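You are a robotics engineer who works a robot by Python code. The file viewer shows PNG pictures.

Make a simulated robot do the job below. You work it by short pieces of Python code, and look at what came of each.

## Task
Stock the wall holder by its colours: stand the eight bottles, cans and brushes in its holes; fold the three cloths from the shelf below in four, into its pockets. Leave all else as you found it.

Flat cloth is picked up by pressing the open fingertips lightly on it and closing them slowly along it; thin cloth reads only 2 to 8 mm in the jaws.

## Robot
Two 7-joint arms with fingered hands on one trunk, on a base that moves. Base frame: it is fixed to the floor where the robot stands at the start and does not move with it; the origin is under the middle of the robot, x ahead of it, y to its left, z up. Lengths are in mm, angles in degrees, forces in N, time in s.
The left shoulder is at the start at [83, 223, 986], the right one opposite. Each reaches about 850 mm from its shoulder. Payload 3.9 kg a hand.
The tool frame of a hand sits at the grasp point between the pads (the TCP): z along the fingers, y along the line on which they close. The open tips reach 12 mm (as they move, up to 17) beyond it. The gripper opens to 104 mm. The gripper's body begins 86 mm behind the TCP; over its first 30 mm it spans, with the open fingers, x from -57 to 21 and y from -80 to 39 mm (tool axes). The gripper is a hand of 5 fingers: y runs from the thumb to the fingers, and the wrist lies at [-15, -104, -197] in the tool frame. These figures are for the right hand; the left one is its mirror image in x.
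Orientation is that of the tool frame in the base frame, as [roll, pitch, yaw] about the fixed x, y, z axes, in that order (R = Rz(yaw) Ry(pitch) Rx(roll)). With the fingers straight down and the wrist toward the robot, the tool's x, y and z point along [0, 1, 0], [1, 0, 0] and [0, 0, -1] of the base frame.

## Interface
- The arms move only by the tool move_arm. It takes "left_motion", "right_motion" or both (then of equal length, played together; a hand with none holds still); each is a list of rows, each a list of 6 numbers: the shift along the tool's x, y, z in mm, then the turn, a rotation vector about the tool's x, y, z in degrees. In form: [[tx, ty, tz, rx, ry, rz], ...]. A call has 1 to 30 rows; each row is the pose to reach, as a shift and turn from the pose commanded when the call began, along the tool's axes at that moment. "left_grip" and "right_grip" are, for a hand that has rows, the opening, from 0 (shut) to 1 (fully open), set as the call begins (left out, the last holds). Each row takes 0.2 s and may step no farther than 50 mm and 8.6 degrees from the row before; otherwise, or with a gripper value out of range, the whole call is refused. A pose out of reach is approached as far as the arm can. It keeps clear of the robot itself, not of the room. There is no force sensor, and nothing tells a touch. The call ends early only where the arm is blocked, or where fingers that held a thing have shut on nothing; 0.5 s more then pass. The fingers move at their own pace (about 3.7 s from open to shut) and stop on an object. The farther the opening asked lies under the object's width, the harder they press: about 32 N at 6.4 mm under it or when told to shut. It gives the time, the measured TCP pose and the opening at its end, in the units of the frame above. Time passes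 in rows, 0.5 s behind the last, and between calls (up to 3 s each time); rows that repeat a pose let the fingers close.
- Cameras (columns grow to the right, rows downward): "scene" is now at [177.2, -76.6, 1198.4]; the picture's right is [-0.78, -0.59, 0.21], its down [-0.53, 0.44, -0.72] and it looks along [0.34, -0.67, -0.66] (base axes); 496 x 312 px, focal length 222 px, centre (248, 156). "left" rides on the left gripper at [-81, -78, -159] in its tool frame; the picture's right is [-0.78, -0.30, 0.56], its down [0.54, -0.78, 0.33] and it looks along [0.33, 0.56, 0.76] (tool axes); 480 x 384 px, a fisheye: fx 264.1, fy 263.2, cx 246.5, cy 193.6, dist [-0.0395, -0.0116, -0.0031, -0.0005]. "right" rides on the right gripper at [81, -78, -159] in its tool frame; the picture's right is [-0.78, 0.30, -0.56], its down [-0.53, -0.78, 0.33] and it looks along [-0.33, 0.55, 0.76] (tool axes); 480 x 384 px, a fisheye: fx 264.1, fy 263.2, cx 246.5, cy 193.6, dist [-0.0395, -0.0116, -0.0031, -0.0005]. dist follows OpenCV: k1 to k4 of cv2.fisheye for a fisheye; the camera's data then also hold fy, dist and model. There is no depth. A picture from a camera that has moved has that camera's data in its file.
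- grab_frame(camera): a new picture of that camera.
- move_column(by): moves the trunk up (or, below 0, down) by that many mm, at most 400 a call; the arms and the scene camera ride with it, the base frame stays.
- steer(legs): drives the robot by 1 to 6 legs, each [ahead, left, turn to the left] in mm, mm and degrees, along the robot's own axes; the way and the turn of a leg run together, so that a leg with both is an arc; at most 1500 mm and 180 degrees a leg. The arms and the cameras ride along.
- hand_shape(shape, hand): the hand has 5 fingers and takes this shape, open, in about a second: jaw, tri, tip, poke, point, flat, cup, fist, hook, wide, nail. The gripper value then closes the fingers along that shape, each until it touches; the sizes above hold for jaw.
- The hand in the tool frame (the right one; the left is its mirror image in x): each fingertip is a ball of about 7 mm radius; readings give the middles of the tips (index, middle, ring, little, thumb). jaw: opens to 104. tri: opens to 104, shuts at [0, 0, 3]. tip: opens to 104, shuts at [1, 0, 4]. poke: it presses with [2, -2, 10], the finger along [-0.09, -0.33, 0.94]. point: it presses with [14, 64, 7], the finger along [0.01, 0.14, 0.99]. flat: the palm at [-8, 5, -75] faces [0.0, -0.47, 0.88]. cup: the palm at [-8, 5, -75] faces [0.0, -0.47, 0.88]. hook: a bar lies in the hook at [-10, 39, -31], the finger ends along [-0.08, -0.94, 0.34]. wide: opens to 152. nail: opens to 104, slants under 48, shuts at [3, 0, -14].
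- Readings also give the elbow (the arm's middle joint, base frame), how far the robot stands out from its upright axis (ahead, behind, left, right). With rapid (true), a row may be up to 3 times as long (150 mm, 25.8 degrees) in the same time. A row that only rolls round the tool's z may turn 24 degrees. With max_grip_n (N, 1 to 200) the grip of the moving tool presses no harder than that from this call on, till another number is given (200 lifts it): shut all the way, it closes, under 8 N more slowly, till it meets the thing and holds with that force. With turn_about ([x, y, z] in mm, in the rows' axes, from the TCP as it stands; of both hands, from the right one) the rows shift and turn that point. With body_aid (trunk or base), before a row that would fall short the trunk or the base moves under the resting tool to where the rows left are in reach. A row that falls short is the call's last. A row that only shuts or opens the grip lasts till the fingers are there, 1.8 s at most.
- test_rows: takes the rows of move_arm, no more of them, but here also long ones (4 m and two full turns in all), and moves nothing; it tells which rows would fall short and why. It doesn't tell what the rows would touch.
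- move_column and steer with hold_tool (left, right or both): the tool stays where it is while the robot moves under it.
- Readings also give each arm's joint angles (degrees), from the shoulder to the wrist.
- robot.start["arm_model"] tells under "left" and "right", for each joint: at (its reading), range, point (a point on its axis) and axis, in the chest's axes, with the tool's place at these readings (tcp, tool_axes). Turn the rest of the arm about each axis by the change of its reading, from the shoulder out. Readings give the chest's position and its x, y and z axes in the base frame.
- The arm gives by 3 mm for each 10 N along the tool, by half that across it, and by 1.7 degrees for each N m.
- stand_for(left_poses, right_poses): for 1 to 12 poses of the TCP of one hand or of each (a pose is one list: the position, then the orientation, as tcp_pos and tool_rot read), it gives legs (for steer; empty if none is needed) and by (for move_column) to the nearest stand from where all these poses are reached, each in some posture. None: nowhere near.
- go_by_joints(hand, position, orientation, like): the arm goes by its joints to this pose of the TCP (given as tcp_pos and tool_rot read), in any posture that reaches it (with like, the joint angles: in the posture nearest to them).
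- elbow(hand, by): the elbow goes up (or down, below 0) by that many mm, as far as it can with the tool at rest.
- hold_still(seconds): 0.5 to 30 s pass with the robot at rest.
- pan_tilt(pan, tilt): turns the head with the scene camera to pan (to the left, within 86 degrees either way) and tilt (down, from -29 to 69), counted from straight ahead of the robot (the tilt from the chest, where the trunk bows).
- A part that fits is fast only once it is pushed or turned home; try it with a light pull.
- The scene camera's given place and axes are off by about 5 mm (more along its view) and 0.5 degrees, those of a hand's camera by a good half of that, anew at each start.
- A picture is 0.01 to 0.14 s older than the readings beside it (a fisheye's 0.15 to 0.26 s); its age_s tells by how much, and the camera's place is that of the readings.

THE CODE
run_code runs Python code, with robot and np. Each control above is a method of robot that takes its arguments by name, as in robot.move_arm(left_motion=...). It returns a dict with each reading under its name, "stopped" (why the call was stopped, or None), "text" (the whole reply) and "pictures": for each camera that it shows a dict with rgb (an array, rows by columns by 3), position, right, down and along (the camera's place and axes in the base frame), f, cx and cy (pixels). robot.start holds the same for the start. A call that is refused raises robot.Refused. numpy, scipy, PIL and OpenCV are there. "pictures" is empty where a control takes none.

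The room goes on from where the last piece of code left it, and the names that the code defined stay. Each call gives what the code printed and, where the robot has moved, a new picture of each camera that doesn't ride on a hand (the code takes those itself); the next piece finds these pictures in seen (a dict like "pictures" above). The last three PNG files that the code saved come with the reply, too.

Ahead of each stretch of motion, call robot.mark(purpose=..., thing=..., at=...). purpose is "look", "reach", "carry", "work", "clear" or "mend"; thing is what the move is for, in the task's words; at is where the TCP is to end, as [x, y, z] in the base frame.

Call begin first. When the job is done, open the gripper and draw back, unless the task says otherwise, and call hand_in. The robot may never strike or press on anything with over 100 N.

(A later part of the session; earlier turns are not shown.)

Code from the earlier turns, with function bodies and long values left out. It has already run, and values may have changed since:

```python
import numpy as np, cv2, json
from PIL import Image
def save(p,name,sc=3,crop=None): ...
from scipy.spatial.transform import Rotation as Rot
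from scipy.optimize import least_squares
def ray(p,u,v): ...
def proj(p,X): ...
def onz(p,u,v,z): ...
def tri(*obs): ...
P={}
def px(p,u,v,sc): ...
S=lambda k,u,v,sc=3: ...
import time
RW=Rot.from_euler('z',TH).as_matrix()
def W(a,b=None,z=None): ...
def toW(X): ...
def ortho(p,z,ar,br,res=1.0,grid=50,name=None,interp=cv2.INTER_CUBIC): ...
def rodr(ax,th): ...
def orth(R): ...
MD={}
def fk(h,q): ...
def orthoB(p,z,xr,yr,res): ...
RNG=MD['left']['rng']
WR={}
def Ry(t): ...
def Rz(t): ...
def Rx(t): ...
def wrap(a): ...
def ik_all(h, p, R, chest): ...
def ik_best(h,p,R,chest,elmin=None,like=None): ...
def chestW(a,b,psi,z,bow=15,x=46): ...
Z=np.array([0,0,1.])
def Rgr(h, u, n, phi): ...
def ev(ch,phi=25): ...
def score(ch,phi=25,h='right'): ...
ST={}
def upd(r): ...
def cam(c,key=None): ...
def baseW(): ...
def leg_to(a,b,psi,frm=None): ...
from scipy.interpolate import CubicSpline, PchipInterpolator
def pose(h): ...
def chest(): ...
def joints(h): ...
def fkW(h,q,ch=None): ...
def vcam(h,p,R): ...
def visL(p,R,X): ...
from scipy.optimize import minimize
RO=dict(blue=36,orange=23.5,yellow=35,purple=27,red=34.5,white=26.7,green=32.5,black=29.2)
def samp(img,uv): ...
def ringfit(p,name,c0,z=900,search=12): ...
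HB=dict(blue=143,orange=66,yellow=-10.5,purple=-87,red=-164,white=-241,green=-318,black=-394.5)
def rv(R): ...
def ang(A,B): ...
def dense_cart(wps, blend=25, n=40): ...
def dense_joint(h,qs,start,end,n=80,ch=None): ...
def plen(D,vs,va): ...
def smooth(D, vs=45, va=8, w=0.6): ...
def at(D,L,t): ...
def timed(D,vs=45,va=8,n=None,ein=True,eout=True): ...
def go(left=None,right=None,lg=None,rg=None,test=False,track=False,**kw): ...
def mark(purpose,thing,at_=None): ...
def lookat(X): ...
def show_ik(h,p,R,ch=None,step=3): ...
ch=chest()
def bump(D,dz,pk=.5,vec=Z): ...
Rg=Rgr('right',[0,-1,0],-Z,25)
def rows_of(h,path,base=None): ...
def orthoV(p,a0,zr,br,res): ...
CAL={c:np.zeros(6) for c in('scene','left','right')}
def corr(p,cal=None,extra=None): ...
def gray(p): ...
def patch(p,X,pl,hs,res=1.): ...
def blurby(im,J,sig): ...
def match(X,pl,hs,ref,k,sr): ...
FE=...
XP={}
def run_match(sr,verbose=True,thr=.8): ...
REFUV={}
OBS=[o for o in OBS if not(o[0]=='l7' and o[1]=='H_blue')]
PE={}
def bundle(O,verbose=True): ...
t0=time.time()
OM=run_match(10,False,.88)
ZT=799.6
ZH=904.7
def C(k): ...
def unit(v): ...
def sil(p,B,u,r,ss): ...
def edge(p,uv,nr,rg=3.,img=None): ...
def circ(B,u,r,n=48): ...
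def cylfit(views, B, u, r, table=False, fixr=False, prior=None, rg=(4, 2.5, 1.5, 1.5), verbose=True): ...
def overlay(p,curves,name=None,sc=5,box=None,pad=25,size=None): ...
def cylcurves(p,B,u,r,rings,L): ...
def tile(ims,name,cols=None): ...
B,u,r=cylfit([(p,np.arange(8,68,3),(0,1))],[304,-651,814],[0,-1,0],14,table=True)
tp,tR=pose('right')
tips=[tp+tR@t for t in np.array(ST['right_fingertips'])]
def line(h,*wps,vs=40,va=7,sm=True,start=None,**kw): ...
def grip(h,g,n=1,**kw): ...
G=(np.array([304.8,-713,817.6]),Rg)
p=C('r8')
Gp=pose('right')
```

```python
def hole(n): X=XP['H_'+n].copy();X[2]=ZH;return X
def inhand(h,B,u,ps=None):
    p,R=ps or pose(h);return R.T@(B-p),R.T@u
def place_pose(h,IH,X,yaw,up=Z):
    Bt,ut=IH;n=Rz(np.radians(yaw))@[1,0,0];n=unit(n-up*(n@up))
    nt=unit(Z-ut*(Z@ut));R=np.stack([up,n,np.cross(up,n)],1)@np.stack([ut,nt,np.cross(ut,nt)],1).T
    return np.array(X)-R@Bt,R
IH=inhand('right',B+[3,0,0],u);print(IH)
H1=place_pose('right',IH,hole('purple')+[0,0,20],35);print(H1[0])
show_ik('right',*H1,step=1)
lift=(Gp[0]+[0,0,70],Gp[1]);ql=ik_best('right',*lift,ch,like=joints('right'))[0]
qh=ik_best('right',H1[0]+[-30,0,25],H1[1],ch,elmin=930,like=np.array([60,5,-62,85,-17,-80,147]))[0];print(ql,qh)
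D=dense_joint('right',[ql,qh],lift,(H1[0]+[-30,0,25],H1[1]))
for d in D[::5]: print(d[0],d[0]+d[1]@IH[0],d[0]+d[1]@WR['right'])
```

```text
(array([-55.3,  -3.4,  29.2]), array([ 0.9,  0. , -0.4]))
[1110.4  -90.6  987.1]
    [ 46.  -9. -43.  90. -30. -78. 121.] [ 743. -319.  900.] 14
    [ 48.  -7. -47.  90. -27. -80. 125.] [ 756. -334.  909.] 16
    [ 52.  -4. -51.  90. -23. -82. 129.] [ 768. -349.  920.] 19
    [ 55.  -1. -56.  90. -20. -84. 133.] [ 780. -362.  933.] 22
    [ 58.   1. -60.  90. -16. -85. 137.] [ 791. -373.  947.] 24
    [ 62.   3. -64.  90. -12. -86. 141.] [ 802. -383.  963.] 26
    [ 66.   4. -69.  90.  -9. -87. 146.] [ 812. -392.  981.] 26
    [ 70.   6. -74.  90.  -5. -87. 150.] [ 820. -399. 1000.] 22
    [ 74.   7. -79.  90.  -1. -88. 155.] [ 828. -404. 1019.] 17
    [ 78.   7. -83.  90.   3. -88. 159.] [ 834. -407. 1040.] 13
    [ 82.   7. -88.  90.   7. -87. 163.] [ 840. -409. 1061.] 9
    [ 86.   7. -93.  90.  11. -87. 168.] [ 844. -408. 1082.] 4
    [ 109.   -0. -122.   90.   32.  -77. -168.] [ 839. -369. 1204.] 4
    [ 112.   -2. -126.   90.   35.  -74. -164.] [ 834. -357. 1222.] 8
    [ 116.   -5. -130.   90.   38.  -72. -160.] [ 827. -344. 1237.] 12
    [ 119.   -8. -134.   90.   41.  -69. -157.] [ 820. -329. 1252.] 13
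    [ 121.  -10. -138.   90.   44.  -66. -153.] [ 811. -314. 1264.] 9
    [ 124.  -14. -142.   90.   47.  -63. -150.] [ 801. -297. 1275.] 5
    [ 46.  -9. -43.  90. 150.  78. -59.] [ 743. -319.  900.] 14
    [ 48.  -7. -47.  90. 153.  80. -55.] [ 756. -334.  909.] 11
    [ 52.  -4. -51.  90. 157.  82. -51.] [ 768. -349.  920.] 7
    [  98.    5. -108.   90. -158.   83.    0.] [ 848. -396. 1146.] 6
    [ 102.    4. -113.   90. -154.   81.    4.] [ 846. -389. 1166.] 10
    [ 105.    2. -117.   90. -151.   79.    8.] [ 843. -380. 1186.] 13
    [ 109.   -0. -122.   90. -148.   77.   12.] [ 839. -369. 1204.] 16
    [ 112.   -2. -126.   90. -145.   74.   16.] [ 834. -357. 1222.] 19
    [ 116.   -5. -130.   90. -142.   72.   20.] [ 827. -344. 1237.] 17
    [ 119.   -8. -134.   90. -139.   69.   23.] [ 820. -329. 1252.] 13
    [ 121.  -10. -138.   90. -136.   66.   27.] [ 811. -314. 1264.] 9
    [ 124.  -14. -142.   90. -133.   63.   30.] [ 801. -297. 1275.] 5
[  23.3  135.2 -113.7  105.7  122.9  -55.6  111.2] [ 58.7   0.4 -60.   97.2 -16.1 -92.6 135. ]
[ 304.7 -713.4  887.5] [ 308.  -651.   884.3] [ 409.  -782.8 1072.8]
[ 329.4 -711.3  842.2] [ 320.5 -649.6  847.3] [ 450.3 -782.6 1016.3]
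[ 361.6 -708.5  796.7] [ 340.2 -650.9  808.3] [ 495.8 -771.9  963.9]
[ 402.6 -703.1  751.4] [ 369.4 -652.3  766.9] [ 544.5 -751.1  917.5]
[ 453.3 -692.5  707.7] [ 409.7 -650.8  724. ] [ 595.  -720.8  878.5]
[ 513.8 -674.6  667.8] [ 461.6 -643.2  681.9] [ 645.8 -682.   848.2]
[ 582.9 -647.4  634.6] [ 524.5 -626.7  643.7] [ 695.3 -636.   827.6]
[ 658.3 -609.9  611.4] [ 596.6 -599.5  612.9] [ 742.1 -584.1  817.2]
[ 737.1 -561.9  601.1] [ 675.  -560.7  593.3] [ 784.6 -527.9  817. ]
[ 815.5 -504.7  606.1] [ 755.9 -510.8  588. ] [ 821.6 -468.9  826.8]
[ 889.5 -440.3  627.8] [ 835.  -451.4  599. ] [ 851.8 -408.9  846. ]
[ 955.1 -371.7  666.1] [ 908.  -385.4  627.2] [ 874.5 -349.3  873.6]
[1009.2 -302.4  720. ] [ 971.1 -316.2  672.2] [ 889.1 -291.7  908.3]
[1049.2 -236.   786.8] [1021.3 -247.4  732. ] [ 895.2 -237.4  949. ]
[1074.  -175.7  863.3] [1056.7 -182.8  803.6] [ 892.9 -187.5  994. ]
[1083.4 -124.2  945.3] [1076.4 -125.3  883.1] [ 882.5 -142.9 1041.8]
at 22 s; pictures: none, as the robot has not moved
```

```python
def fkN(h,Q,ch):
    m=MD[h];n=len(Q);R=np.tile(np.eye(3),(n,1,1));t=np.zeros((n,3));ps=[]
    for i in range(7):
        ps.append(R@m['pt'][i]+t)
        Ri=Rot.from_rotvec(np.radians(Q[:,i]-m['at'][i])[:,None]*m['ax'][i]).as_matrix()
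        t=t+np.einsum('nij,nj->ni',R,m['pt'][i]-Ri@m['pt'][i]);R=R@Ri
    c,Rc=ch
    return (R@m['tcp']+t)@Rc.T+c,Rc@R@m['R'],np.stack(ps,1)@Rc.T+c
BOX={'slot':[(225,985),(-2500,-515),(0,800)],'things':[(260,715),(-1050,-535),(0,850)],'holder':[(858,1200),(-445,200),(835,895)],'step':[(1062,1200),(-445,200),(835,905)],
'wall':[(1170,2000),(-3000,3000),(0,3000)],'white':[(400,1200),(250,2000),(770,802)],'shelf':[(828,1200),(-440,200),(540,560)],'cart':[(-700,120),(-2500,-560),(0,900)],'door':[(650,1100),(-2500,-1020),(0,1800)]}
def sdbox(X,b):
    b=np.array(b,float);q=np.abs(X-b.mean(1))-(b[:,1]-b[:,0])/2
    return np.linalg.norm(np.maximum(q,0),axis=-1)+np.minimum(q.max(-1),0)
HS=np.array([[0,0,0,12],[0,38,0,14],[0,-38,0,12],[0,35,-50,22],[-35,15,-60,26],[0,-45,-50,18],[-15,-25,-100,42],[-15,-65,-145,45],[-15,-104,-197,52],[88,-84,-170,32]],float)
def spheres(h,p,R,ps,extra=None):
    S_=HS*[1 if h=='right' else -1,1,1,1]
    if extra is not None: S_=np.vstack([S_,extra])
    X=p[:,None]+np.einsum('nij,kj->nki',R,S_[:,:3])
    A=np.stack([ps[:,3],ps[:,3]*.67+ps[:,5]*.33,ps[:,3]*.33+ps[:,5]*.67,ps[:,3]*.6+ps[:,1]*.4],1)
    return np.concatenate([X,A],1),np.r_[S_[:,3],60,50,45,58]
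def clear(h,p,R,ps,ch,extra=None,skip=(),other=None):
    X,rad=spheres(h,p,R,ps,extra);d=np.min([sdbox(X,b) for k,b in BOX.items() if k not in skip],0)
    Xc=(X-ch[0])@ch[1];db=np.minimum(sdbox(Xc,[(-120,130),(-130,130),(-500,70)]),np.linalg.norm(Xc-[50,0,200],axis=-1)-125);db[:,-1]+=100
    d=np.minimum(d,db)
    if other is not None: d=np.minimum(d,(np.linalg.norm(X[:,:,None]-other[0],axis=-1)-other[1]).min(-1))
    return d-rad
def other_sph(h,ch=None,q=None):
    o='left' if h=='right' else 'right';X,r=spheres(o,*fkN(o,(joints(o) if q is None else q)[None],ch or chest()));return X[0],r
def plan(h,q0,q1,extra=None,ch=None,mg=30,N=14,skip=(),verbose=True,oth=True):
    ch=ch or chest();q0=np.array(q0,float);q1=np.array(q1,float);t=np.linspace(0,1,N+2)
    oth=other_sph(h,ch) if oth is True else oth
    ce=clear(h,*fkN(h,np.array([q0,q1]),ch),ch,extra,skip,oth)
    need=np.minimum(mg,np.minimum(ce[0]+t[:,None]*250,ce[1]+(1-t[:,None])*250))
    pe,Re,_=fkN(h,np.array([q0,q1]),ch)
    lim=np.minimum(14,np.minimum(np.minimum(q0-RNG[:,0],RNG[:,1]-q0)+t[:,None]*60,np.minimum(q1-RNG[:,0],RNG[:,1]-q1)+(1-t[:,None])*60))
    def f(x,stage):
        Q=np.vstack([q0,x.reshape(-1,7),q1]);p,R,ps=fkN(h,Q,ch)
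        r=[np.diff(Q,axis=0).ravel()/12,np.diff(Q,2,axis=0).ravel()/5,np.diff(p,axis=0).ravel()/45,np.diff(p,2,axis=0).ravel()/15,np.diff(R,axis=0).ravel()/.22,
           np.maximum(0,lim-np.minimum(Q-RNG[:,0],RNG[:,1]-Q)).ravel()/2,np.maximum(0,18-Q[:,3])/5]
        if stage==0: r.append((p-(pe[0]+np.outer(t,pe[1]-pe[0])+np.outer(np.sin(np.pi*t),[0,0,60]))).ravel()/25)
        else: r.append(np.maximum(0,need-clear(h,p,R,ps,ch,extra,skip,oth)).ravel()/5)
        return np.concatenate(r)
    x=(q0+np.outer(t[1:-1],q1-q0)).ravel()
    for stg in(0,1): so=least_squares(f,x,args=(stg,),max_nfev=30);x=so.x
    Q=np.vstack([q0,x.reshape(-1,7),q1]);p,R,ps=fkN(h,Q,ch);cl=clear(h,p,R,ps,ch,extra,skip,oth).min(1)
    if verbose:
        print('cost %.0f'%so.cost)
        for i in range(0,N+2,1 if verbose>1 else 3): print('  ',p[i].round(),Q[i].round(),round(cl[i]))
    return Q
def Dq(h,Q,start,end,ch=None,n=60):
    f=CubicSpline(np.linspace(0,1,len(Q)),Q);t=np.linspace(0,1,n);p,R,_=fkN(h,f(t),ch or chest())
    e0=start[0]-p[0];e1=end[0]-p[-1];r0=Rot.from_matrix(R[0].T@start[1]).as_rotvec();r1=Rot.from_matrix(R[-1].T@end[1]).as_rotvec()
    return [(pp+e0*(1-s_)+e1*s_,RR@Rot.from_rotvec(r0*(1-s_)+r1*s_).as_matrix()) for pp,RR,s_ in zip(p,R,t)]
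def objsph(IH,L,r): return np.array([[*(IH[0]+IH[1]*s_),r] for s_ in np.linspace(r*.5,L-r*.5,4)])
t0=time.time()
lift=(Gp[0]+[0,0,40],Gp[1]);ql=ik_best('right',*lift,ch,like=joints('right'))[0]
qh=ik_best('right',*H1,ch,elmin=930,like=np.array([62,3,-64,90,-12,-86,141]))[0]
BOX['things']=[(360,715),(-1050,-535),(0,848)];BOX['red']=[(270,425),(-590,-535),(0,848)]
Q=plan('right',ql,qh,objsph(IH,107,15),verbose=2);print(time.time()-t0)
D=smooth(dense_cart([Gp,lift],n=8)[:-1]+Dq('right',Q,lift,H1));pr=timed(D);print(len(pr))
go(right=pr,test=True)
```

```text
cost 57
   [ 303. -712.  859.] [  32.  133. -117.  104.  116.  -58.  117.] 10
   [ 378. -714.  894.] [  31.  135. -100.  108.  115.  -74.  121.] 25
   [ 456. -707.  911.] [ 34. 134. -86. 111. 113. -84. 125.] 41
   [ 532. -693.  921.] [ 39. 130. -74. 115. 110. -91. 129.] 52
   [ 605. -671.  927.] [ 45. 124. -64. 119. 107. -95. 133.] 56
   [ 675. -642.  934.] [ 52. 115. -57. 122. 103. -98. 137.] 58
   [ 742. -606.  942.] [ 57. 105. -52. 125.  98. -99. 140.] 64
   [ 805. -564.  952.] [  61.   94.  -49.  126.   91. -100.  143.] 81
   [ 863. -516.  963.] [  64.   82.  -48.  127.   82. -101.  146.] 54
   [ 917. -463.  975.] [  67.   70.  -48.  127.   72. -101.  147.] 30
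   [ 965. -406.  986.] [  68.   58.  -50.  125.   60. -101.  147.] 35
   [1007. -344.  996.] [  68.   47.  -52.  122.   46. -100.  146.] 40
   [1043. -281. 1003.] [ 68.  35. -55. 117.  32. -98. 145.] 43
   [1072. -216. 1006.] [ 66.  24. -58. 111.  18. -96. 144.] 33
   [1094. -152. 1002.] [ 64.  13. -61. 102.   3. -92. 143.] 28
   [1108.  -89.  989.] [ 62.   2. -65.  90. -13. -87. 141.] 14
2.9996886253356934
29
every row is in reach
right fingertips at the last pose, as now bent (base frame): [[1023.0, -478.0, 995.0], [1016.0, -480.0, 978.0], [948.0, -475.0, 991.0], [938.0, -476.0, 984.0], [1009.0, -442.0, 988.0]]
at 22 s; pictures: scene
```

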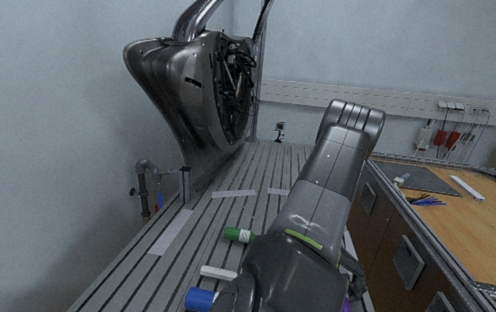

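```python
mark('carry','purple bottle',H1[0]-[0,0,50])
go(right=pr)
print(toW(ST['right_elbow']),ST['right_fingertips'])
pt=lookat([1100,-60,940]);print(pt);upd(robot.pan_tilt(pan=pt[0],tilt=pt[1]))
cam('scene','s9');cam('right','r9');cam('left','l9')
tp,tR=pose('right');Bn,un_=tp+tR@IH[0],tR@IH[1]
ims=[]
for k in('s9','l9','r9'):
    p=C(k);ims.append(overlay(p,cylcurves(p,Bn,un_,r,[(0,0),(73,0),(107,8)],76)+[circ(hole(n),Z,RO[n],40) for n in('purple','yellow','red')],size=700,pad=15))
tile(ims,'a.png',2)
save(P['s9'],'b.png',2)
```

```text
right at [1109.5  -90.6  988.8] err [-0.9 -0.   1.7] 0.3 w 18.7 q [ 70.1   5.9 -73.9  91.3  -3.8 -88.7 150.2] t 29.5
[ 824.3 -402.3 1001. ] [[8.2, 14.8, 3.3], [-9.1, 14.1, 3.3], [-25.9, -4.3, -64.7], [-37.5, -5.3, -70.2], [2.7, -23.6, 3.3]]
(9.828618479599266, 30.97783319763802)
at 32 s; pictures: scene, a.png, b.png
```

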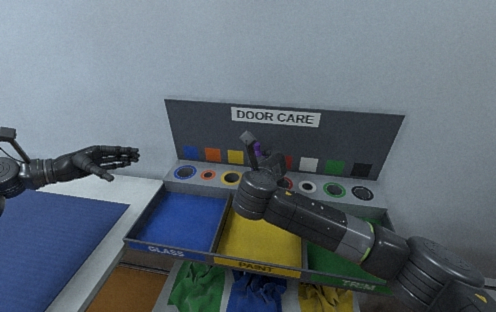

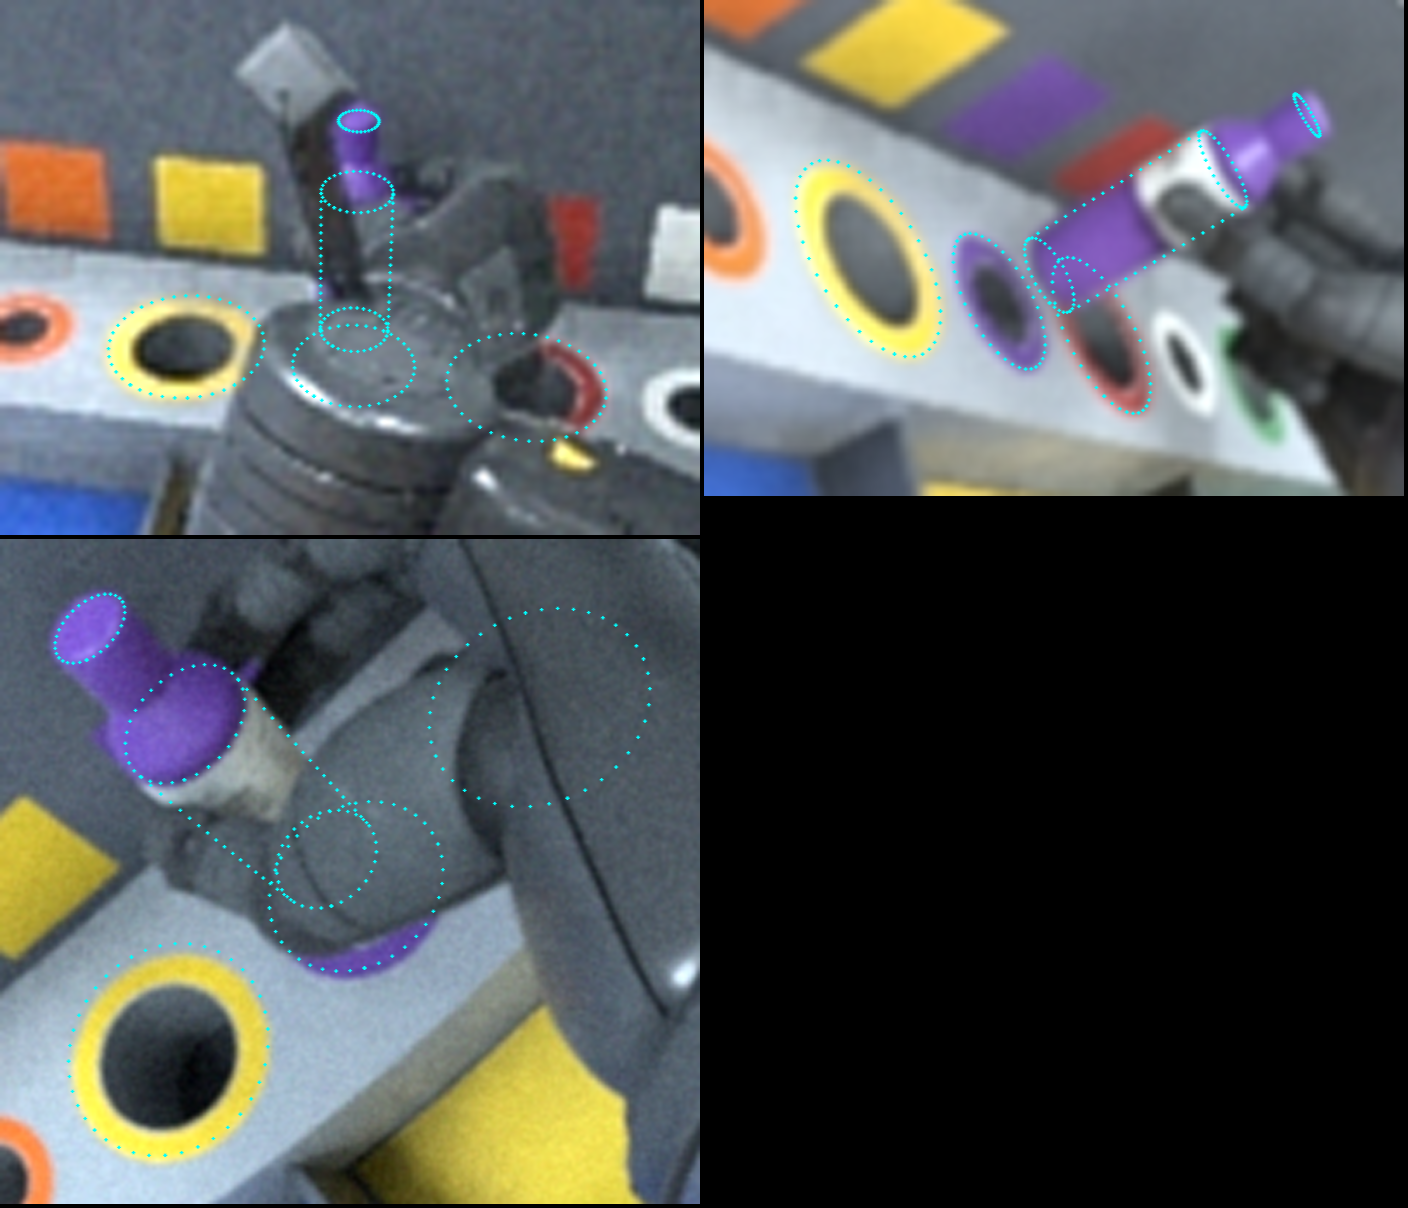

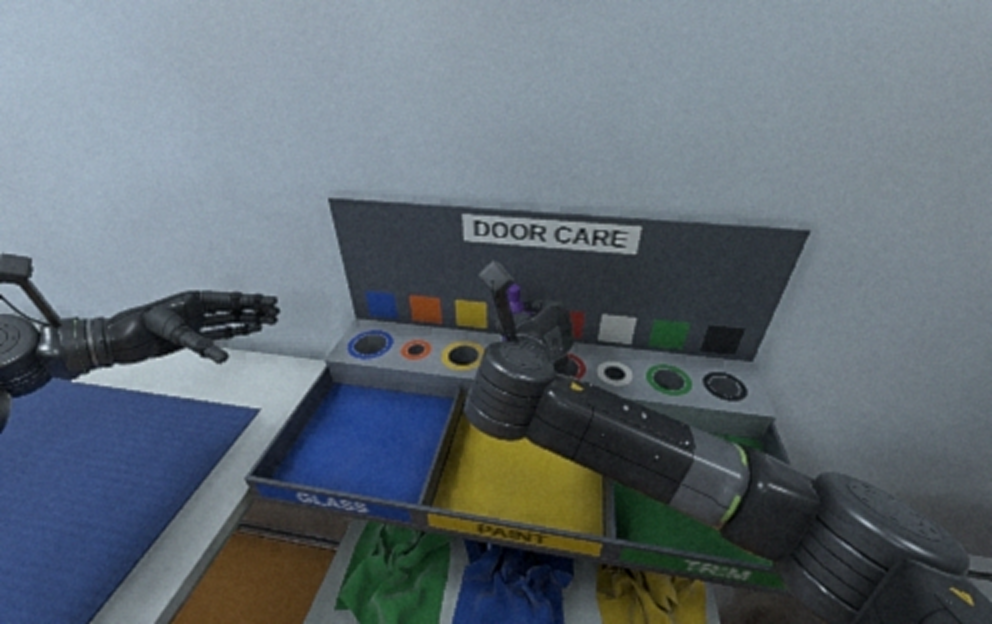

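```python
def ringfit(p,name,c0,z=None,search=4):
    z=z or ZH;img=p['rgb'].astype(float);img=np.dstack([img@[.3,.59,.11]]*3)*.6+img*.4;R=RO[name]
    rr=np.arange(R-15,R+4,1.);tt=np.linspace(0,np.pi,36,endpoint=False)
    D=np.stack([np.outer(rr,np.cos(tt)),np.outer(rr,np.sin(tt)),np.zeros((len(rr),36))],-1);wt=np.where(rr<R-9,.15,1)[:,None,None]
    def cost(c):
        Cc=np.array([c[0],c[1],z]);A=samp(img,proj(p,W(Cc+D)));B_=samp(img,proj(p,W(Cc-D)));d=A-B_
        d=d-d.mean(0,keepdims=True)*.7
        return (wt*d**2).mean()/(np.concatenate([A,B_],1).mean(1).var(0).mean()+5)
    g=[(cost([c0[0]+i,c0[1]+j]),i,j) for i in np.arange(-search,search+1,2) for j in np.arange(-search,search+1,2)];_,i,j=min(g)
    x0=np.array([c0[0]+i,c0[1]+j],float)
    r=minimize(cost,x0,method='Nelder-Mead',options=dict(xatol=.03,initial_simplex=[x0,x0+[1,0],x0+[0,1]]))
    return r.x,proj(p,W(r.x[0],r.x[1],z)),r.fun
def addrings(k,ns,sg=.2):
    o=k
    for n in ns.split():
        c,uv,f=ringfit(C(k),n,hole(n));o+=f' {n[:3]} {c-hole(n)[:2]} {f:.2f}'
        OBS[:]=[x for x in OBS if not(x[0]==k and x[1]=='H_'+n)];OBS.append((k,'H_'+n,uv[0],uv[1],sg))
    print(o)
def addfe(k,ns,sr=8):
    t=k
    for n in ns.split():
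        X,pl,hs,ref,_=FE[n];o,d=ray(corr(ref),*REFUV[n]);o=toW(o);d=toW(d);i=2 if pl=='z' else 0;Xc=o+d*(XP[n][i]-o[i])/d[i]
        m=match(Xc,pl,hs,ref,k,sr)
        if m is None: t+=f' {n} -';continue
        t+=f' {n} {m[2]} {m[1]:.2f}'
        if m[1]>.9: OM.append((k,n,*m[0],.3))
    print(t)
addrings('s9','blue orange white green black');addrings('l9','orange yellow purple');addrings('r9','yellow')
addfe('s9','LBr LBl BTR S_orange S_yellow S_white S_green S_black');addfe('r9','S_yellow S_orange');addfe('l9','S_orange S_yellow LBl')
bundle(OBS+OM)
B2,u2,r2=cylfit([(C('l9'),np.r_[4:42:3,48:72:4],(0,1)),(C('r9'),np.arange(56,74,2),(0,1))],Bn,un_,14.6)
print('hole',hole('purple'),'pred',Bn,un_*100)
ims=[]
for k in('l9','r9'):
    p=C(k);ims.append(overlay(p,cylcurves(p,B2,u2,r2,[(0,0),(73,0),(107,8)],76)+[circ(hole(n),Z,RO[n]-d,40) for n in('purple','yellow') for d in(0,10.5)],size=750,pad=12))
tile(ims,'a.png',2)
```

```text
s9 blu [-1.1  1.6] 0.18 ora [-2.8  1.2] 0.04 whi [-1.8  0.5] 0.04 gre [-1.4  0.7] 0.07 bla [-1.1  0.5] 0.08
l9 ora [-1.2 -0.2] 0.04 yel [-2.1  0.8] 0.07 pur [-0.3 -2.2] 0.10
r9 yel [-4.   1.2] 0.08
s9 LBr [0.3 1.9] 0.97 LBl [-0.9  2.2] 0.98 BTR [-0.4  2.3] 0.98 S_orange [-1.7  1.8] 0.98 S_yellow [-1.5  1.7] 0.98 S_white [-0.   1.4] 0.99 S_green [-0.7 -0.4] 0.86 S_black [-0.3  1.3] 0.98
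r9 S_yellow [-3.1  2.1] 0.99 S_orange [-3.8  3.9] 0.98
l9 S_orange [-0.8 -1. ] 0.99 S_yellow [-0.6 -1.4] 0.99 LBl [-0.2 -1.3] 0.99
scene ['5.00', '4.01', '-5.68', '-0.23', '0.18', '-0.31'] ['0.86', '1.00', '0.59', '0.06', '0.05', '0.04']
left ['-2.25', '0.99', '2.01', '-0.21', '0.07', '0.18'] ['0.89', '0.91', '0.83', '0.07', '0.09', '0.06']
right ['3.54', '-2.52', '-4.25', '-0.12', '-0.23', '-0.32'] ['0.75', '0.79', '0.75', '0.07', '0.08', '0.06']
{'l0': 0.08, 'l4': 0.1, 'l5': 0.1, 'l7': 0.08, 'l9': 0.06, 'r0': 0.13, 'r4': 0.12, 'r5': 0.11, 'r7': 0.03, 'r9': 0.25, 's0': 0.11, 's1': 0.09, 's2': 0.12, 's3': 0.11, 's4': 0.14, 's7': 0.1, 's9': 0.13}
outliers [('s3', 'T1c', [-1.2, -0.0])]
H_black [1107.1 -388.8  904.7] [0.8 0.5 0.6]
H_blue [1109.6  142.6  904.7] [0.9 0.6 0.6]
H_green [1107.5 -313.   904.7] [0.8 0.5 0.6]
H_orange [1109.3   66.6  904.7] [0.9 0.6 0.6]
H_purple [1108.6  -85.2  904.7] [0.8 0.5 0.6]
H_red [1108.2 -161.1  904.7] [0.8 0.5 0.6]
H_white [1107.8 -237.1  904.7] [0.8 0.5 0.6]
H_yellow [1108.9   -9.3  904.7] [0.8 0.5 0.6]
T1a [ 897.2 -723.   798.8] [0.9 0.8 0.9]
T1b [ 846.8 -723.   798.8] [0.8 0.8 0.9]
T1c [ 838.5 -964.5  798.8] [1.3 1.7 0.9]
T2 [  806.3 -1095.2   798.8] [1.  1.6 0.9]
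T2e [  618.5 -1174.8   798.8] [1.2 2.1 0.9]
T3 [ 258.6 -797.6  798.8] [0.8 0.9 0.9]
TRIM [ 858.6 -354.3  872.3] [1.9 0.9 1.2]
B [1112.3  -90.6  926.1] u [-5.   6.9 99.6] d 30.3 res 0.18 sd [0.5 0.3 3.4 1.7 0.1]
hole [1108.6  -85.2  904.7] pred [1110.3  -86.2  926. ] [  0.4   0.  100. ]
at 32 s; pictures: a.png
```

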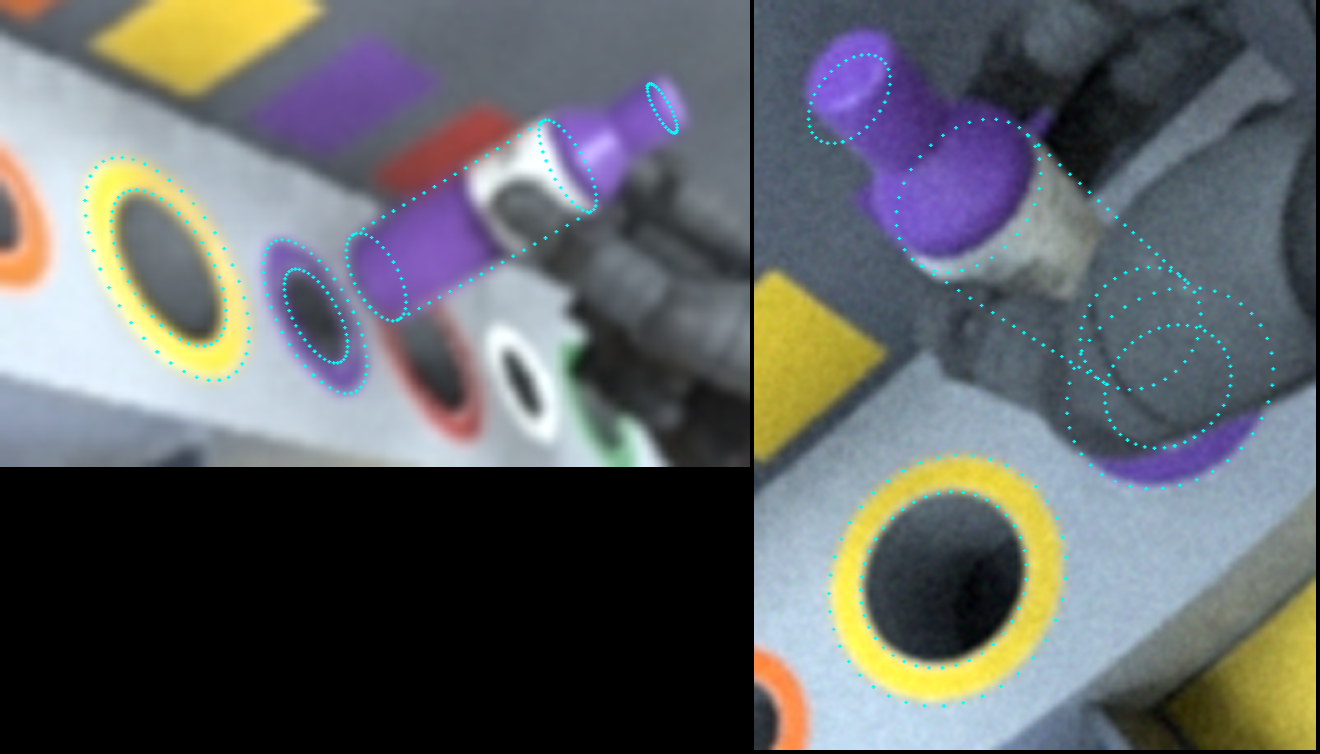

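```python
def hand_caps(st):
    out=[]
    for h in('left','right'):
        p=toW(st[h+'_tcp_pos']);R=RW.T@Rot.from_euler('xyz',st[h+'_tool_rot'],degrees=True).as_matrix();t=np.array(st[h+'_fingertips']);m=np.array([1 if h=='right' else -1,1,1])
        ty=t[4,1];a=t[4];b=np.array([0,-33+ty*.42,-48]);c=np.array([-4,-30,-100])*m
        L=[(a,b,10,14.5),(b,c,15,23)]
        for i,x in((0,8),(1,-10)):
            k=np.array([x,28+t[i,1]*.42,-32])*m;L+=[(t[i],k,8,10),(k,np.array([x,22,-75])*m,10,13)]
        L+=[(np.array([-8,12,-80])*m,np.array([-12,-45,-125])*m,24,32),(np.array([-15,-55,-135])*m,np.array([-15,-104,-197])*m,38,46),(np.array([-35,5,-58])*m,np.array([-35,15,-70])*m,24,24),(np.array([85,-82,-168])*m,np.array([25,-85,-172])*m,26,12)]
        for j,(a,b,ra,rb) in enumerate(L):
            for f in np.linspace(0,1,8): out.append([*(p+R@(a+(b-a)*f)),ra+(rb-ra)*f,j==len(L)-1 and (1 if h=='left' else 2)])
    return np.array(out)
def unocc(p,X):
    if 'st' not in p: return np.ones(len(X),bool)
    if '_caps' not in p:
        c=hand_caps(p['st']);own={'left':1,'right':2}.get(p['cam'],-1);p['_caps']=c[c[:,4]!=own]
    c=p['_caps'];o=toW(p['position']);d=X-o;L=np.linalg.norm(d,axis=1);d=d/L[:,None];v=c[:,:3]-o;t=d@v.T
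    dist=np.sqrt(np.maximum((v*v).sum(1)-t*t,0))
    uv=proj(p,W(X));h,w=p['rgb'].shape[:2];ok=(uv[:,0]>4)&(uv[:,0]<w-5)&(uv[:,1]>4)&(uv[:,1]<h-5)
    if p['cam']!='scene': ok&=np.hypot(uv[:,0]-p['cx'],uv[:,1]-p['cy'])<262
    return ok&~((dist<c[:,3]+1.5)&(t>0)&(t<L[:,None]+8)).any(1)
# shape: dict R, s1,s2 (label), sh (end of body), sc (start of cap), L, rc
def curves(p,B,u,sp):
    o=toW(p['position']);v=o-B;ho=v@u;v=unit(v-u*ho);t=np.cross(u,v);out=[]
    def arc(s_,r_,lo,hi,n):
        a=np.radians(np.linspace(lo,hi,n));return B+s_*u+r_*(np.outer(np.cos(a),v)+np.outer(np.sin(a),t))
    R=sp['R']
    out+=list(sil(p,B,u,R,np.linspace(3,sp['s1']-3,12)))+list(sil(p,B,u,R+.3,np.linspace(sp['s1']+3,sp['s2']-3,8)))
    out+=list(sil(p,B,u,sp['rc'],np.linspace(sp['sc']+3,sp['L']-3,6)))
    out+=[arc(sp['s1'],R+.3,-60,60,10),arc(sp['s2'],R+.3,-60,60,10)]
    out.append(arc(0,R,-60,60,10) if p['_top0'] else arc(0,R,115,245,10))
    out.append(arc(sp['L'],sp['rc'],110,250,10) if p['_topL'] else arc(sp['L'],sp['rc'],-65,65,10))
    return out
def objfit(groups,sp,free=(),rg=(4,2.5,1.5,1.2),name=None,skip={},size=700,psd=(5,5,5,5,5)):
    # groups: list of (keys,B,u,on_table)
    sp0=dict(sp);G=[]
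    for ks,B,u,tb in groups:
        B=np.array(B,float);u=unit(u);e1=unit(np.cross(u,Z if abs(u[2])<.8 else [0,-1,0]));ps=[]
        for k in ks:
            p=C(k);p['key']=k;ho=(toW(p['position'])-B)@u;p['_top0']=ho>0;p['_topL']=ho>sp['L'];ps.append(p)
        G.append((ps,B,u,e1,np.cross(u,e1),tb))
    ng=len(G);x=np.zeros(5*ng+len(free));sm=sp['s2']*.8
    def un(x):
        sp=dict(sp0)
        for i,k in enumerate(free):sp[k]+=x[5*ng+i]
        o=[]
        for j,(ps,B,u,e1,e2,tb) in enumerate(G):
            y=x[5*j:5*j+5];uu=unit(u+y[3]*e1/100+y[4]*e2/100);o.append((B+sm*u+y[0]*e1+y[1]*e2+y[2]*u-sm*uu,uu))
        return o,sp
    for g in rg:
        o,sp=un(x);M=[]
        for j,Gj in enumerate(G):
            for p in Gj[0]:
                img=p['rgb'].astype(float);m=[]
                for ci,c in enumerate(curves(p,*o[j],sp)):
                    uv=proj(p,W(c));tg=np.gradient(uv,axis=0);tg/=np.linalg.norm(tg,axis=1,keepdims=True)+1e-9;nr=np.stack([-tg[:,1],tg[:,0]],1)
                    d,w=edge(p,uv,nr,g,img);m.append((uv+d[:,None]*nr,nr,np.clip((w-1.5)/8,0,1)*unocc(p,c)*(np.abs(d)<g-.2)*(ci not in skip.get(p['key'],()))))
                M.append((j,p,[np.concatenate(z) for z in zip(*m)]))
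        def f(x):
            o,sp=un(x);res=[((proj(p,W(np.vstack(curves(p,*o[j],sp))))-m)*nr).sum(1)*w/.35 for j,p,(m,nr,w) in M]
            res=[np.sign(r)*np.sqrt(2*np.log1p(r*r/2)) for r in res]
            res.append(x[:5*ng]/np.tile(psd,ng));res.append(x[5*ng:]/5)
            for j,Gj in enumerate(G):
                if Gj[5]:res.append([(o[j][0][2]-ZT-sp['R'])/.5,o[j][1][2]/.003])
            return np.concatenate(res)
        so=least_squares(f,x);x=so.x
    o,sp=un(x);sd=np.sqrt(np.diag(np.linalg.inv(so.jac.T@so.jac)))
    for j in range(ng):print('B',o[j][0],'u',np.round(o[j][1]*100,1),'sd',sd[5*j:5*j+5])
    print({k:round(float(v),1) for k,v in sp.items()})
    if name:
        ims=[]
        for j,p,(m,nr,w) in M:
            X=np.vstack(curves(p,*o[j],sp))
            if (w>0).sum()>2: ims.append(overlay(p,[X[w>0]],size=size,pad=18))
        tile(ims,name,2)
    return o,sp
SP={'purple':dict(R=14.5,s1=45,s2=74,sc=90,L=108,rc=7.8)}
o,SP['purple']=objfit([(['r7'],B,u,True),(['l9','r9','s9'],Bn,un_,False)],SP['purple'],free=('R','s1','s2','L','rc'),name='a.png',skip={'s9':(0,1,2,3,6,7,8)})
print(hole('purple'))
```

```text
B [ 305.  -651.1  814. ] u [   0.8 -100.     0.3] sd [0.2 0.4 0.5 0.2 0.3]
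B [1110.8  -87.2  927.4] u [ -2.3   1.4 100. ] sd [0.1 0.2 0.3 0.4 0.5]
{'R': 14.6, 's1': 45.1, 's2': 73.9, 'sc': 90.0, 'L': 108.5, 'rc': 8.1}
[1108.6  -85.2  904.7]
at 32 s; pictures: a.png
```

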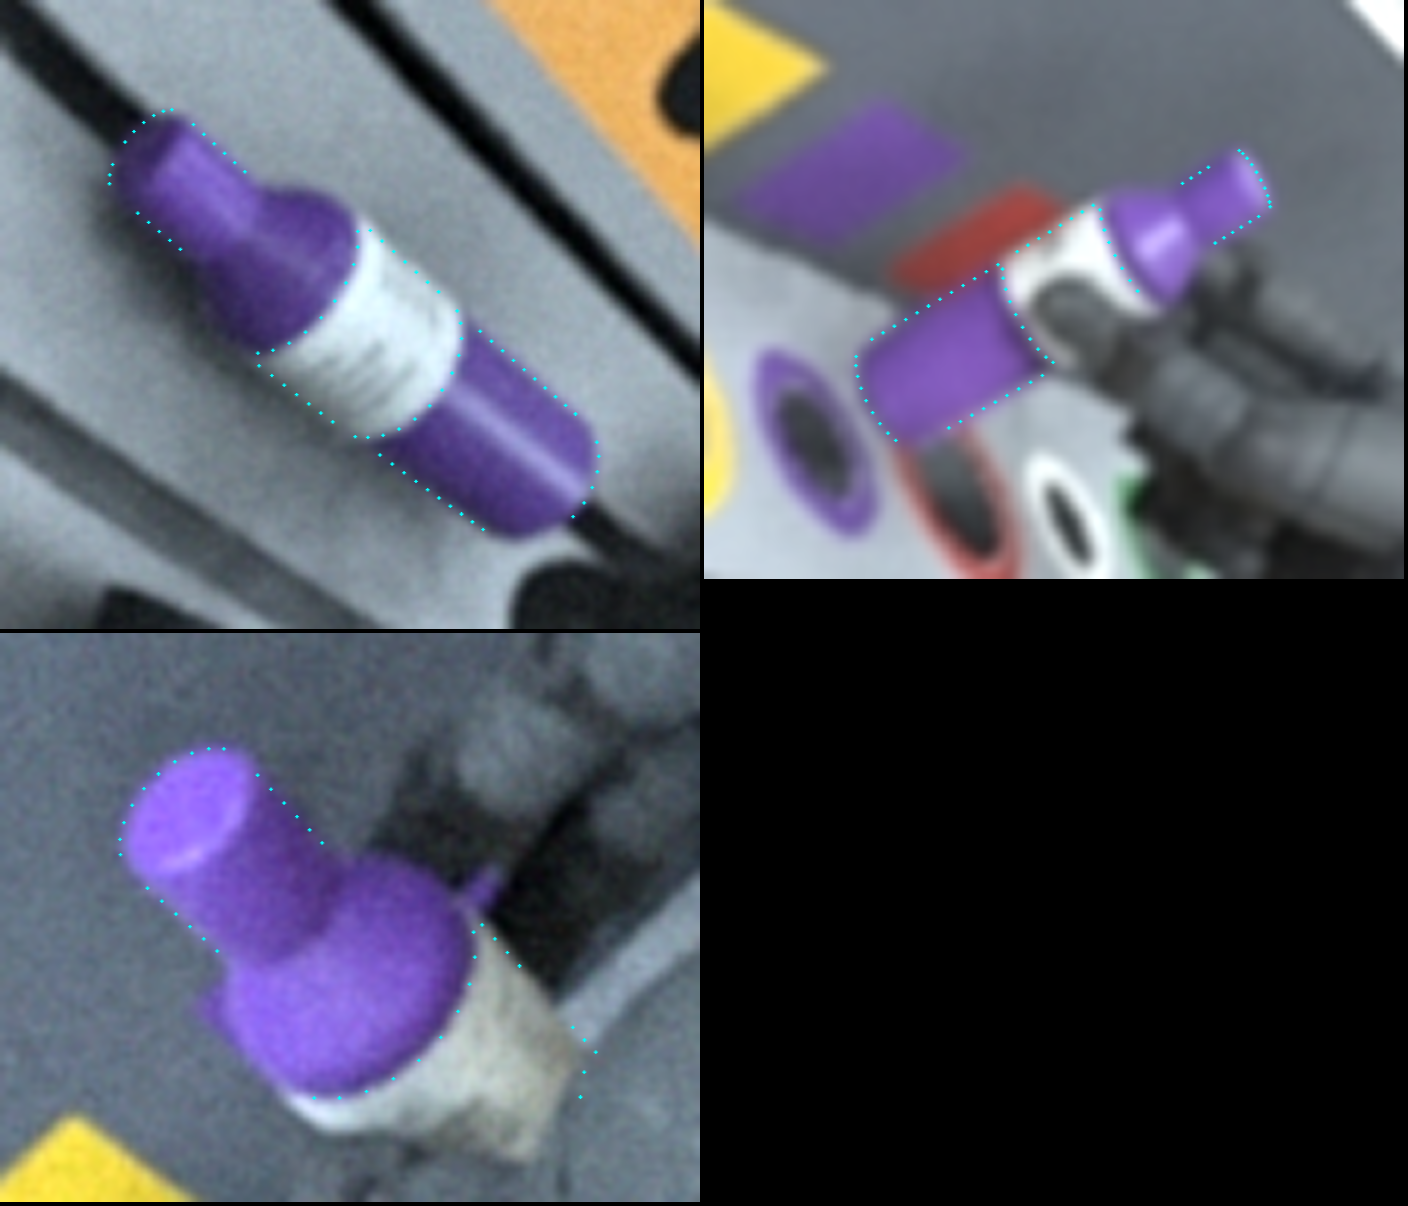

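```python
IH=inhand('right',*o[1]);print(IH[0],IH[1]*100)
H2=place_pose('right',IH,hole('purple')+[0,0,3.5],35)
go(right=line('right',H2,vs=12))
cam('right','r10');cam('left','l10')
addrings('l10','orange yellow');addrings('r10','yellow');addfe('r10','S_yellow S_orange');addfe('l10','S_orange S_yellow LBl')
bundle(OBS+OM,False)
tp,tR=pose('right');Bn,un_=tp+tR@IH[0],tR@IH[1];print('pred',Bn)
o,_=objfit([(['l10','r10'],Bn,un_,False)],SP['purple'],name='a.png');print(hole('purple'))
save(P['l10'],'b.png',6,(280,180,440,330))
```

```text
[-54.   -2.3  28.5] [ 90.1  -2.4 -43.4]
right at [1108.8  -89.6  968.9] err [-0.1 -0.  -0.3] 0.2 w 18.5 q [ 68.1   5.3 -73.9  90.1  -4.7 -88.2 151.5] t 32.6
l10 ora [-0.6 -0.3] 0.03 yel [-1.2  0.5] 0.09
r10 yel [-3.9 -0.5] 0.09
r10 S_yellow [-4.4  0.1] 0.99 S_orange [-4.7  1.2] 0.98
l10 S_orange [-0.6 -1. ] 0.99 S_yellow [-0.4 -1.4] 0.99 LBl [ 0.  -1.4] 0.99
pred [1108.5  -85.1  908. ]
B [1108.7  -84.4  910.8] u [ -0.3  -0.1 100. ] sd [0.1 0.1 0.1 0.4 0.4]
{'R': 14.6, 's1': 45.1, 's2': 73.9, 'sc': 90.0, 'L': 108.5, 'rc': 8.1}
[1107.6  -84.9  904.7]
at 33 s; pictures: scene, a.png, b.png
```

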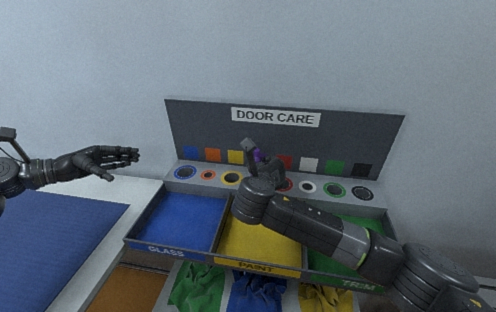

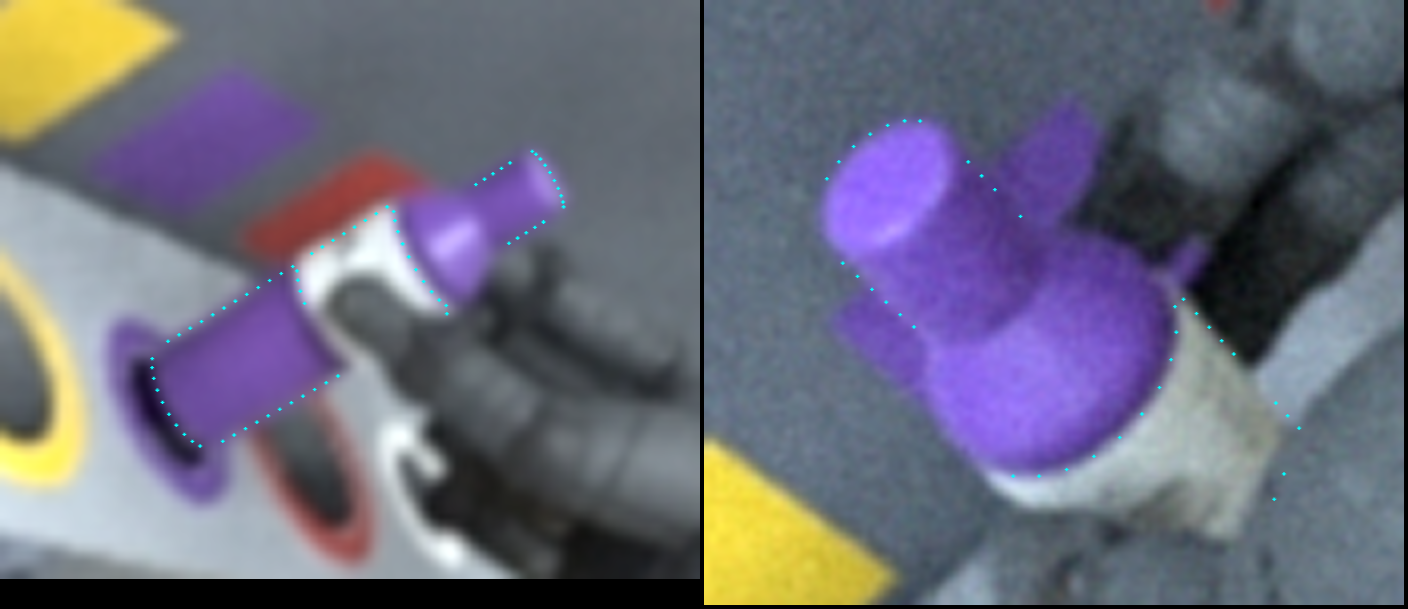

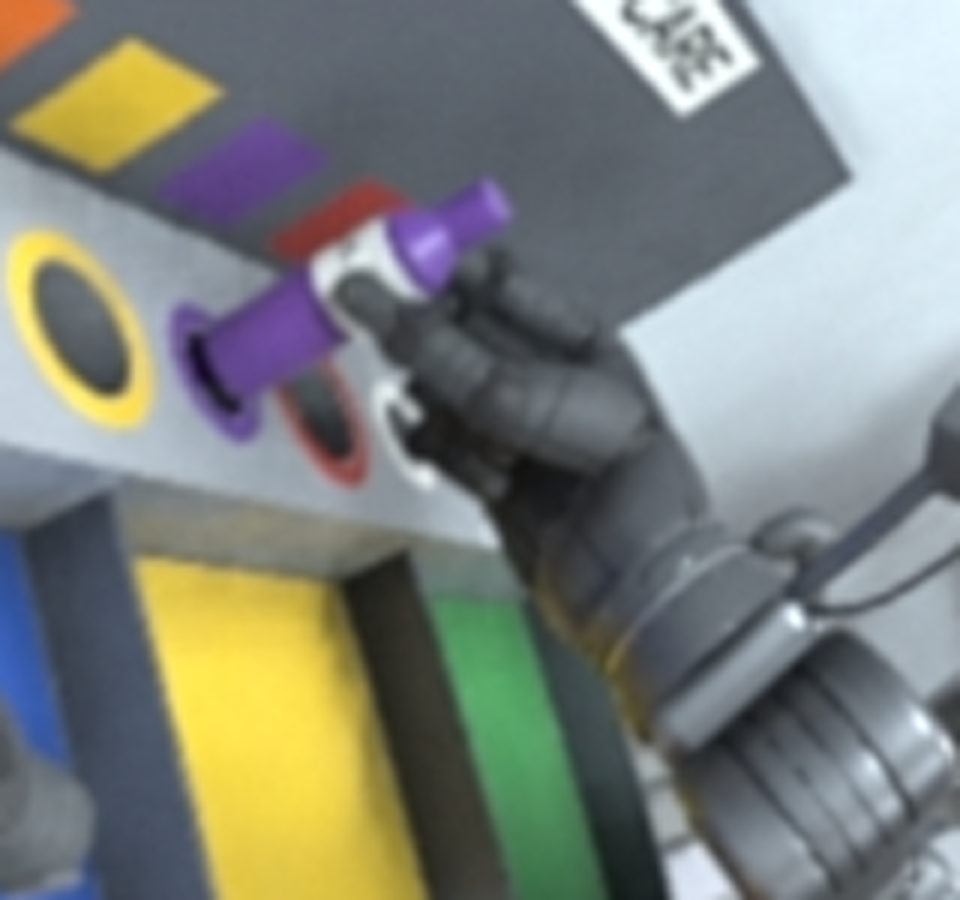

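```python
old=P['r10']
cam('right','r10');cam('left','l10')
print(np.array(P['r10']['position'])-old['position'],old['age_s'],P['r10']['age_s'])
OBS[:]=[x for x in OBS if x[0] not in('r10','l10')];OM[:]=[x for x in OM if x[0] not in('r10','l10')];PE.pop('r10');PE.pop('l10')
bundle(OBS+OM,False)
addrings('l10','orange yellow');addrings('r10','yellow');addfe('r10','S_yellow S_orange');addfe('l10','S_orange S_yellow LBl')
bundle(OBS+OM,False)
o,_=objfit([(['l10','r10'],Bn,un_,False)],SP['purple'],name='a.png');print(hole('purple'),PE['r10'],PE['l10'],CAL)
```

```text
[0. 0. 0.] 0.212 0.212
l10 ora [-0.5 -0.5] 0.04 yel [-1.3  0.5] 0.07
r10 yel [-3.9 -0.5] 0.09
r10 S_yellow [-4.4  0.1] 0.99 S_orange [-4.7  1.3] 0.98
l10 S_orange [-0.6 -1. ] 0.99 S_yellow [-0.4 -1.4] 0.99 LBl [-0.  -1.3] 1.00
B [1108.6  -84.5  910.8] u [ -0.1   0.  100. ] sd [0.1 0.1 0.1 0.4 0.4]
{'R': 14.6, 's1': 45.1, 's2': 73.9, 'sc': 90.0, 'L': 108.5, 'rc': 8.1}
[1107.6  -84.9  904.7] [-0.9 -0.9  0.2  0.  -0.   0. ] [-0.2 -0.2  0.1  0.  -0.  -0. ] {'scene': array([ 4.9,  4.2, -5.7, -0.2,  0.2, -0.3]), 'left': array([-2.4,  1.7,  2.2, -0.2,  0.1,  0.2]), 'right': array([ 2.9, -2.9, -4.3, -0.1, -0.2, -0.3])}
at 33 s; pictures: a.png
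```

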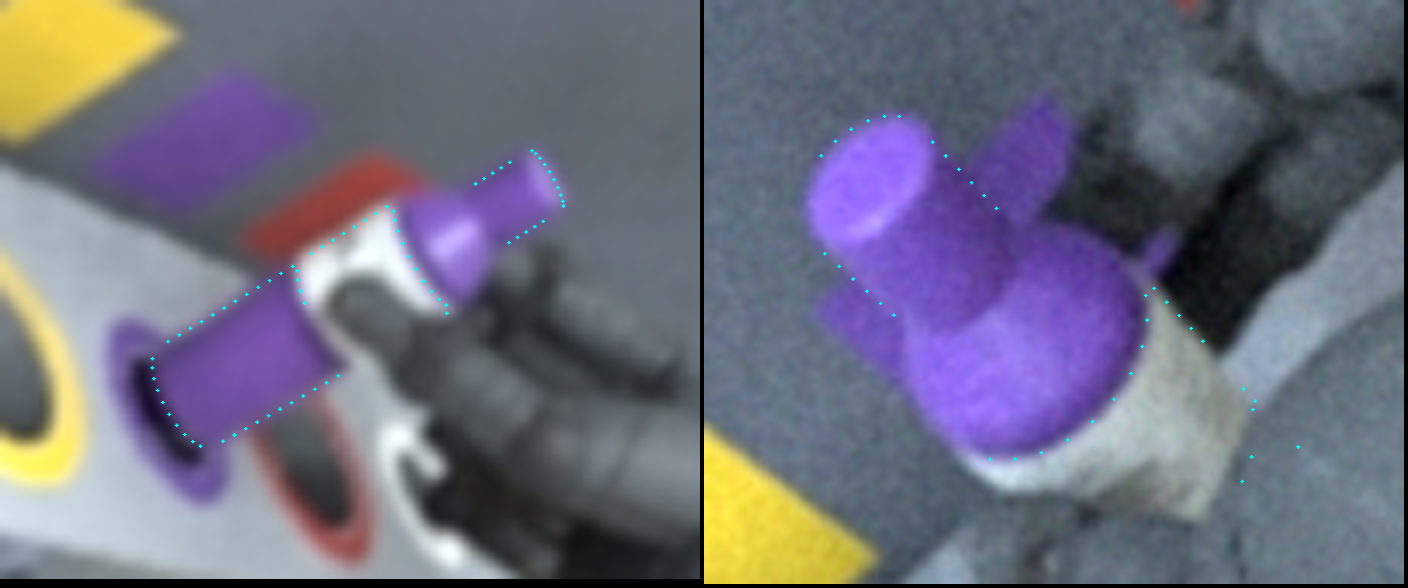

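```python
def align(k,sp=(2,2,2,.15,.15,.15)):
    O=[x for x in OBS+OM if x[0]==k and x[1] in XP];X=W(np.array([XP[x[1]] for x in O]));ob=np.array([x[2:5] for x in O])
    f=lambda e:np.r_[((proj(corr(k,None,e),X)-ob[:,:2])/ob[:,2:]).ravel(),e/np.array(sp)]
    so=least_squares(f,np.zeros(6),loss='soft_l1');PE[k]=so.x
    print(k,'shift',toW(P[k]['_R']@so.x[:3]),'rot',np.round(so.x[3:]*100),'res',(so.fun[:-6].reshape(-1,2)*ob[:,2:]).round(1).tolist())
for k in('l9','r9','l10','r10'):align(k)
o,_=objfit([(['l10','r10'],Bn,un_,False)],SP['purple']);print(hole('purple'))
o_,_=objfit([(['l10'],*o[0],False)],SP['purple']);o_,_=objfit([(['r10'],*o[0],False)],SP['purple'])
ims=[]
for k in('l10','r10'):
    p=C(k);ims.append(overlay(p,[circ(o[0][0],o[0][1],14.6,30)]+[circ(hole(n),Z,RO[n]-d,40) for n in('purple','yellow') for d in(0,10.5)],size=750,pad=8))
tile(ims,'a.png',2)
```

```text
l9 shift [0.5 0.  0. ] rot [ 0. -3.  3.] res [[-0.0, 0.0], [0.2, -0.3], [-0.3, 0.2], [0.0, 0.1], [0.0, 0.0], [0.0, -0.1]]
r9 shift [-0.  -0.3 -1.5] rot [-2.  2.  1.] res [[-0.0, -0.1], [0.2, 0.2], [-0.1, -0.0]]
l10 shift [ 0.5 -0.  -0.4] rot [ 3.  1. -4.] res [[-0.1, 0.0], [0.2, -0.2], [-0.1, 0.1], [-0.0, 0.1], [-0.0, 0.0]]
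r10 shift [ 1.2 -0.2  1. ] rot [ 2. -9. -5.] res [[0.1, -0.2], [-0.1, 0.3], [-0.1, 0.1]]
B [1108.7  -84.6  910.8] u [  0.1   0.1 100. ] sd [0.1 0.1 0.1 0.4 0.4]
{'R': 14.6, 's1': 45.1, 's2': 73.9, 'sc': 90.0, 'L': 108.5, 'rc': 8.1}
[1107.6  -84.9  904.7]
B [1107.4  -82.3  912.2] u [  0.3   1.2 100. ] sd [0.7 1.5 0.6 0.7 1.2]
{'R': 14.6, 's1': 45.1, 's2': 73.9, 'sc': 90.0, 'L': 108.5, 'rc': 8.1}
B [1116.2  -83.7  911.8] u [-9.3 -1.4 99.6] sd [0.4 0.2 0.6 1.  0.5]
{'R': 14.6, 's1': 45.1, 's2': 73.9, 'sc': 90.0, 'L': 108.5, 'rc': 8.1}
at 33 s; pictures: a.png
```

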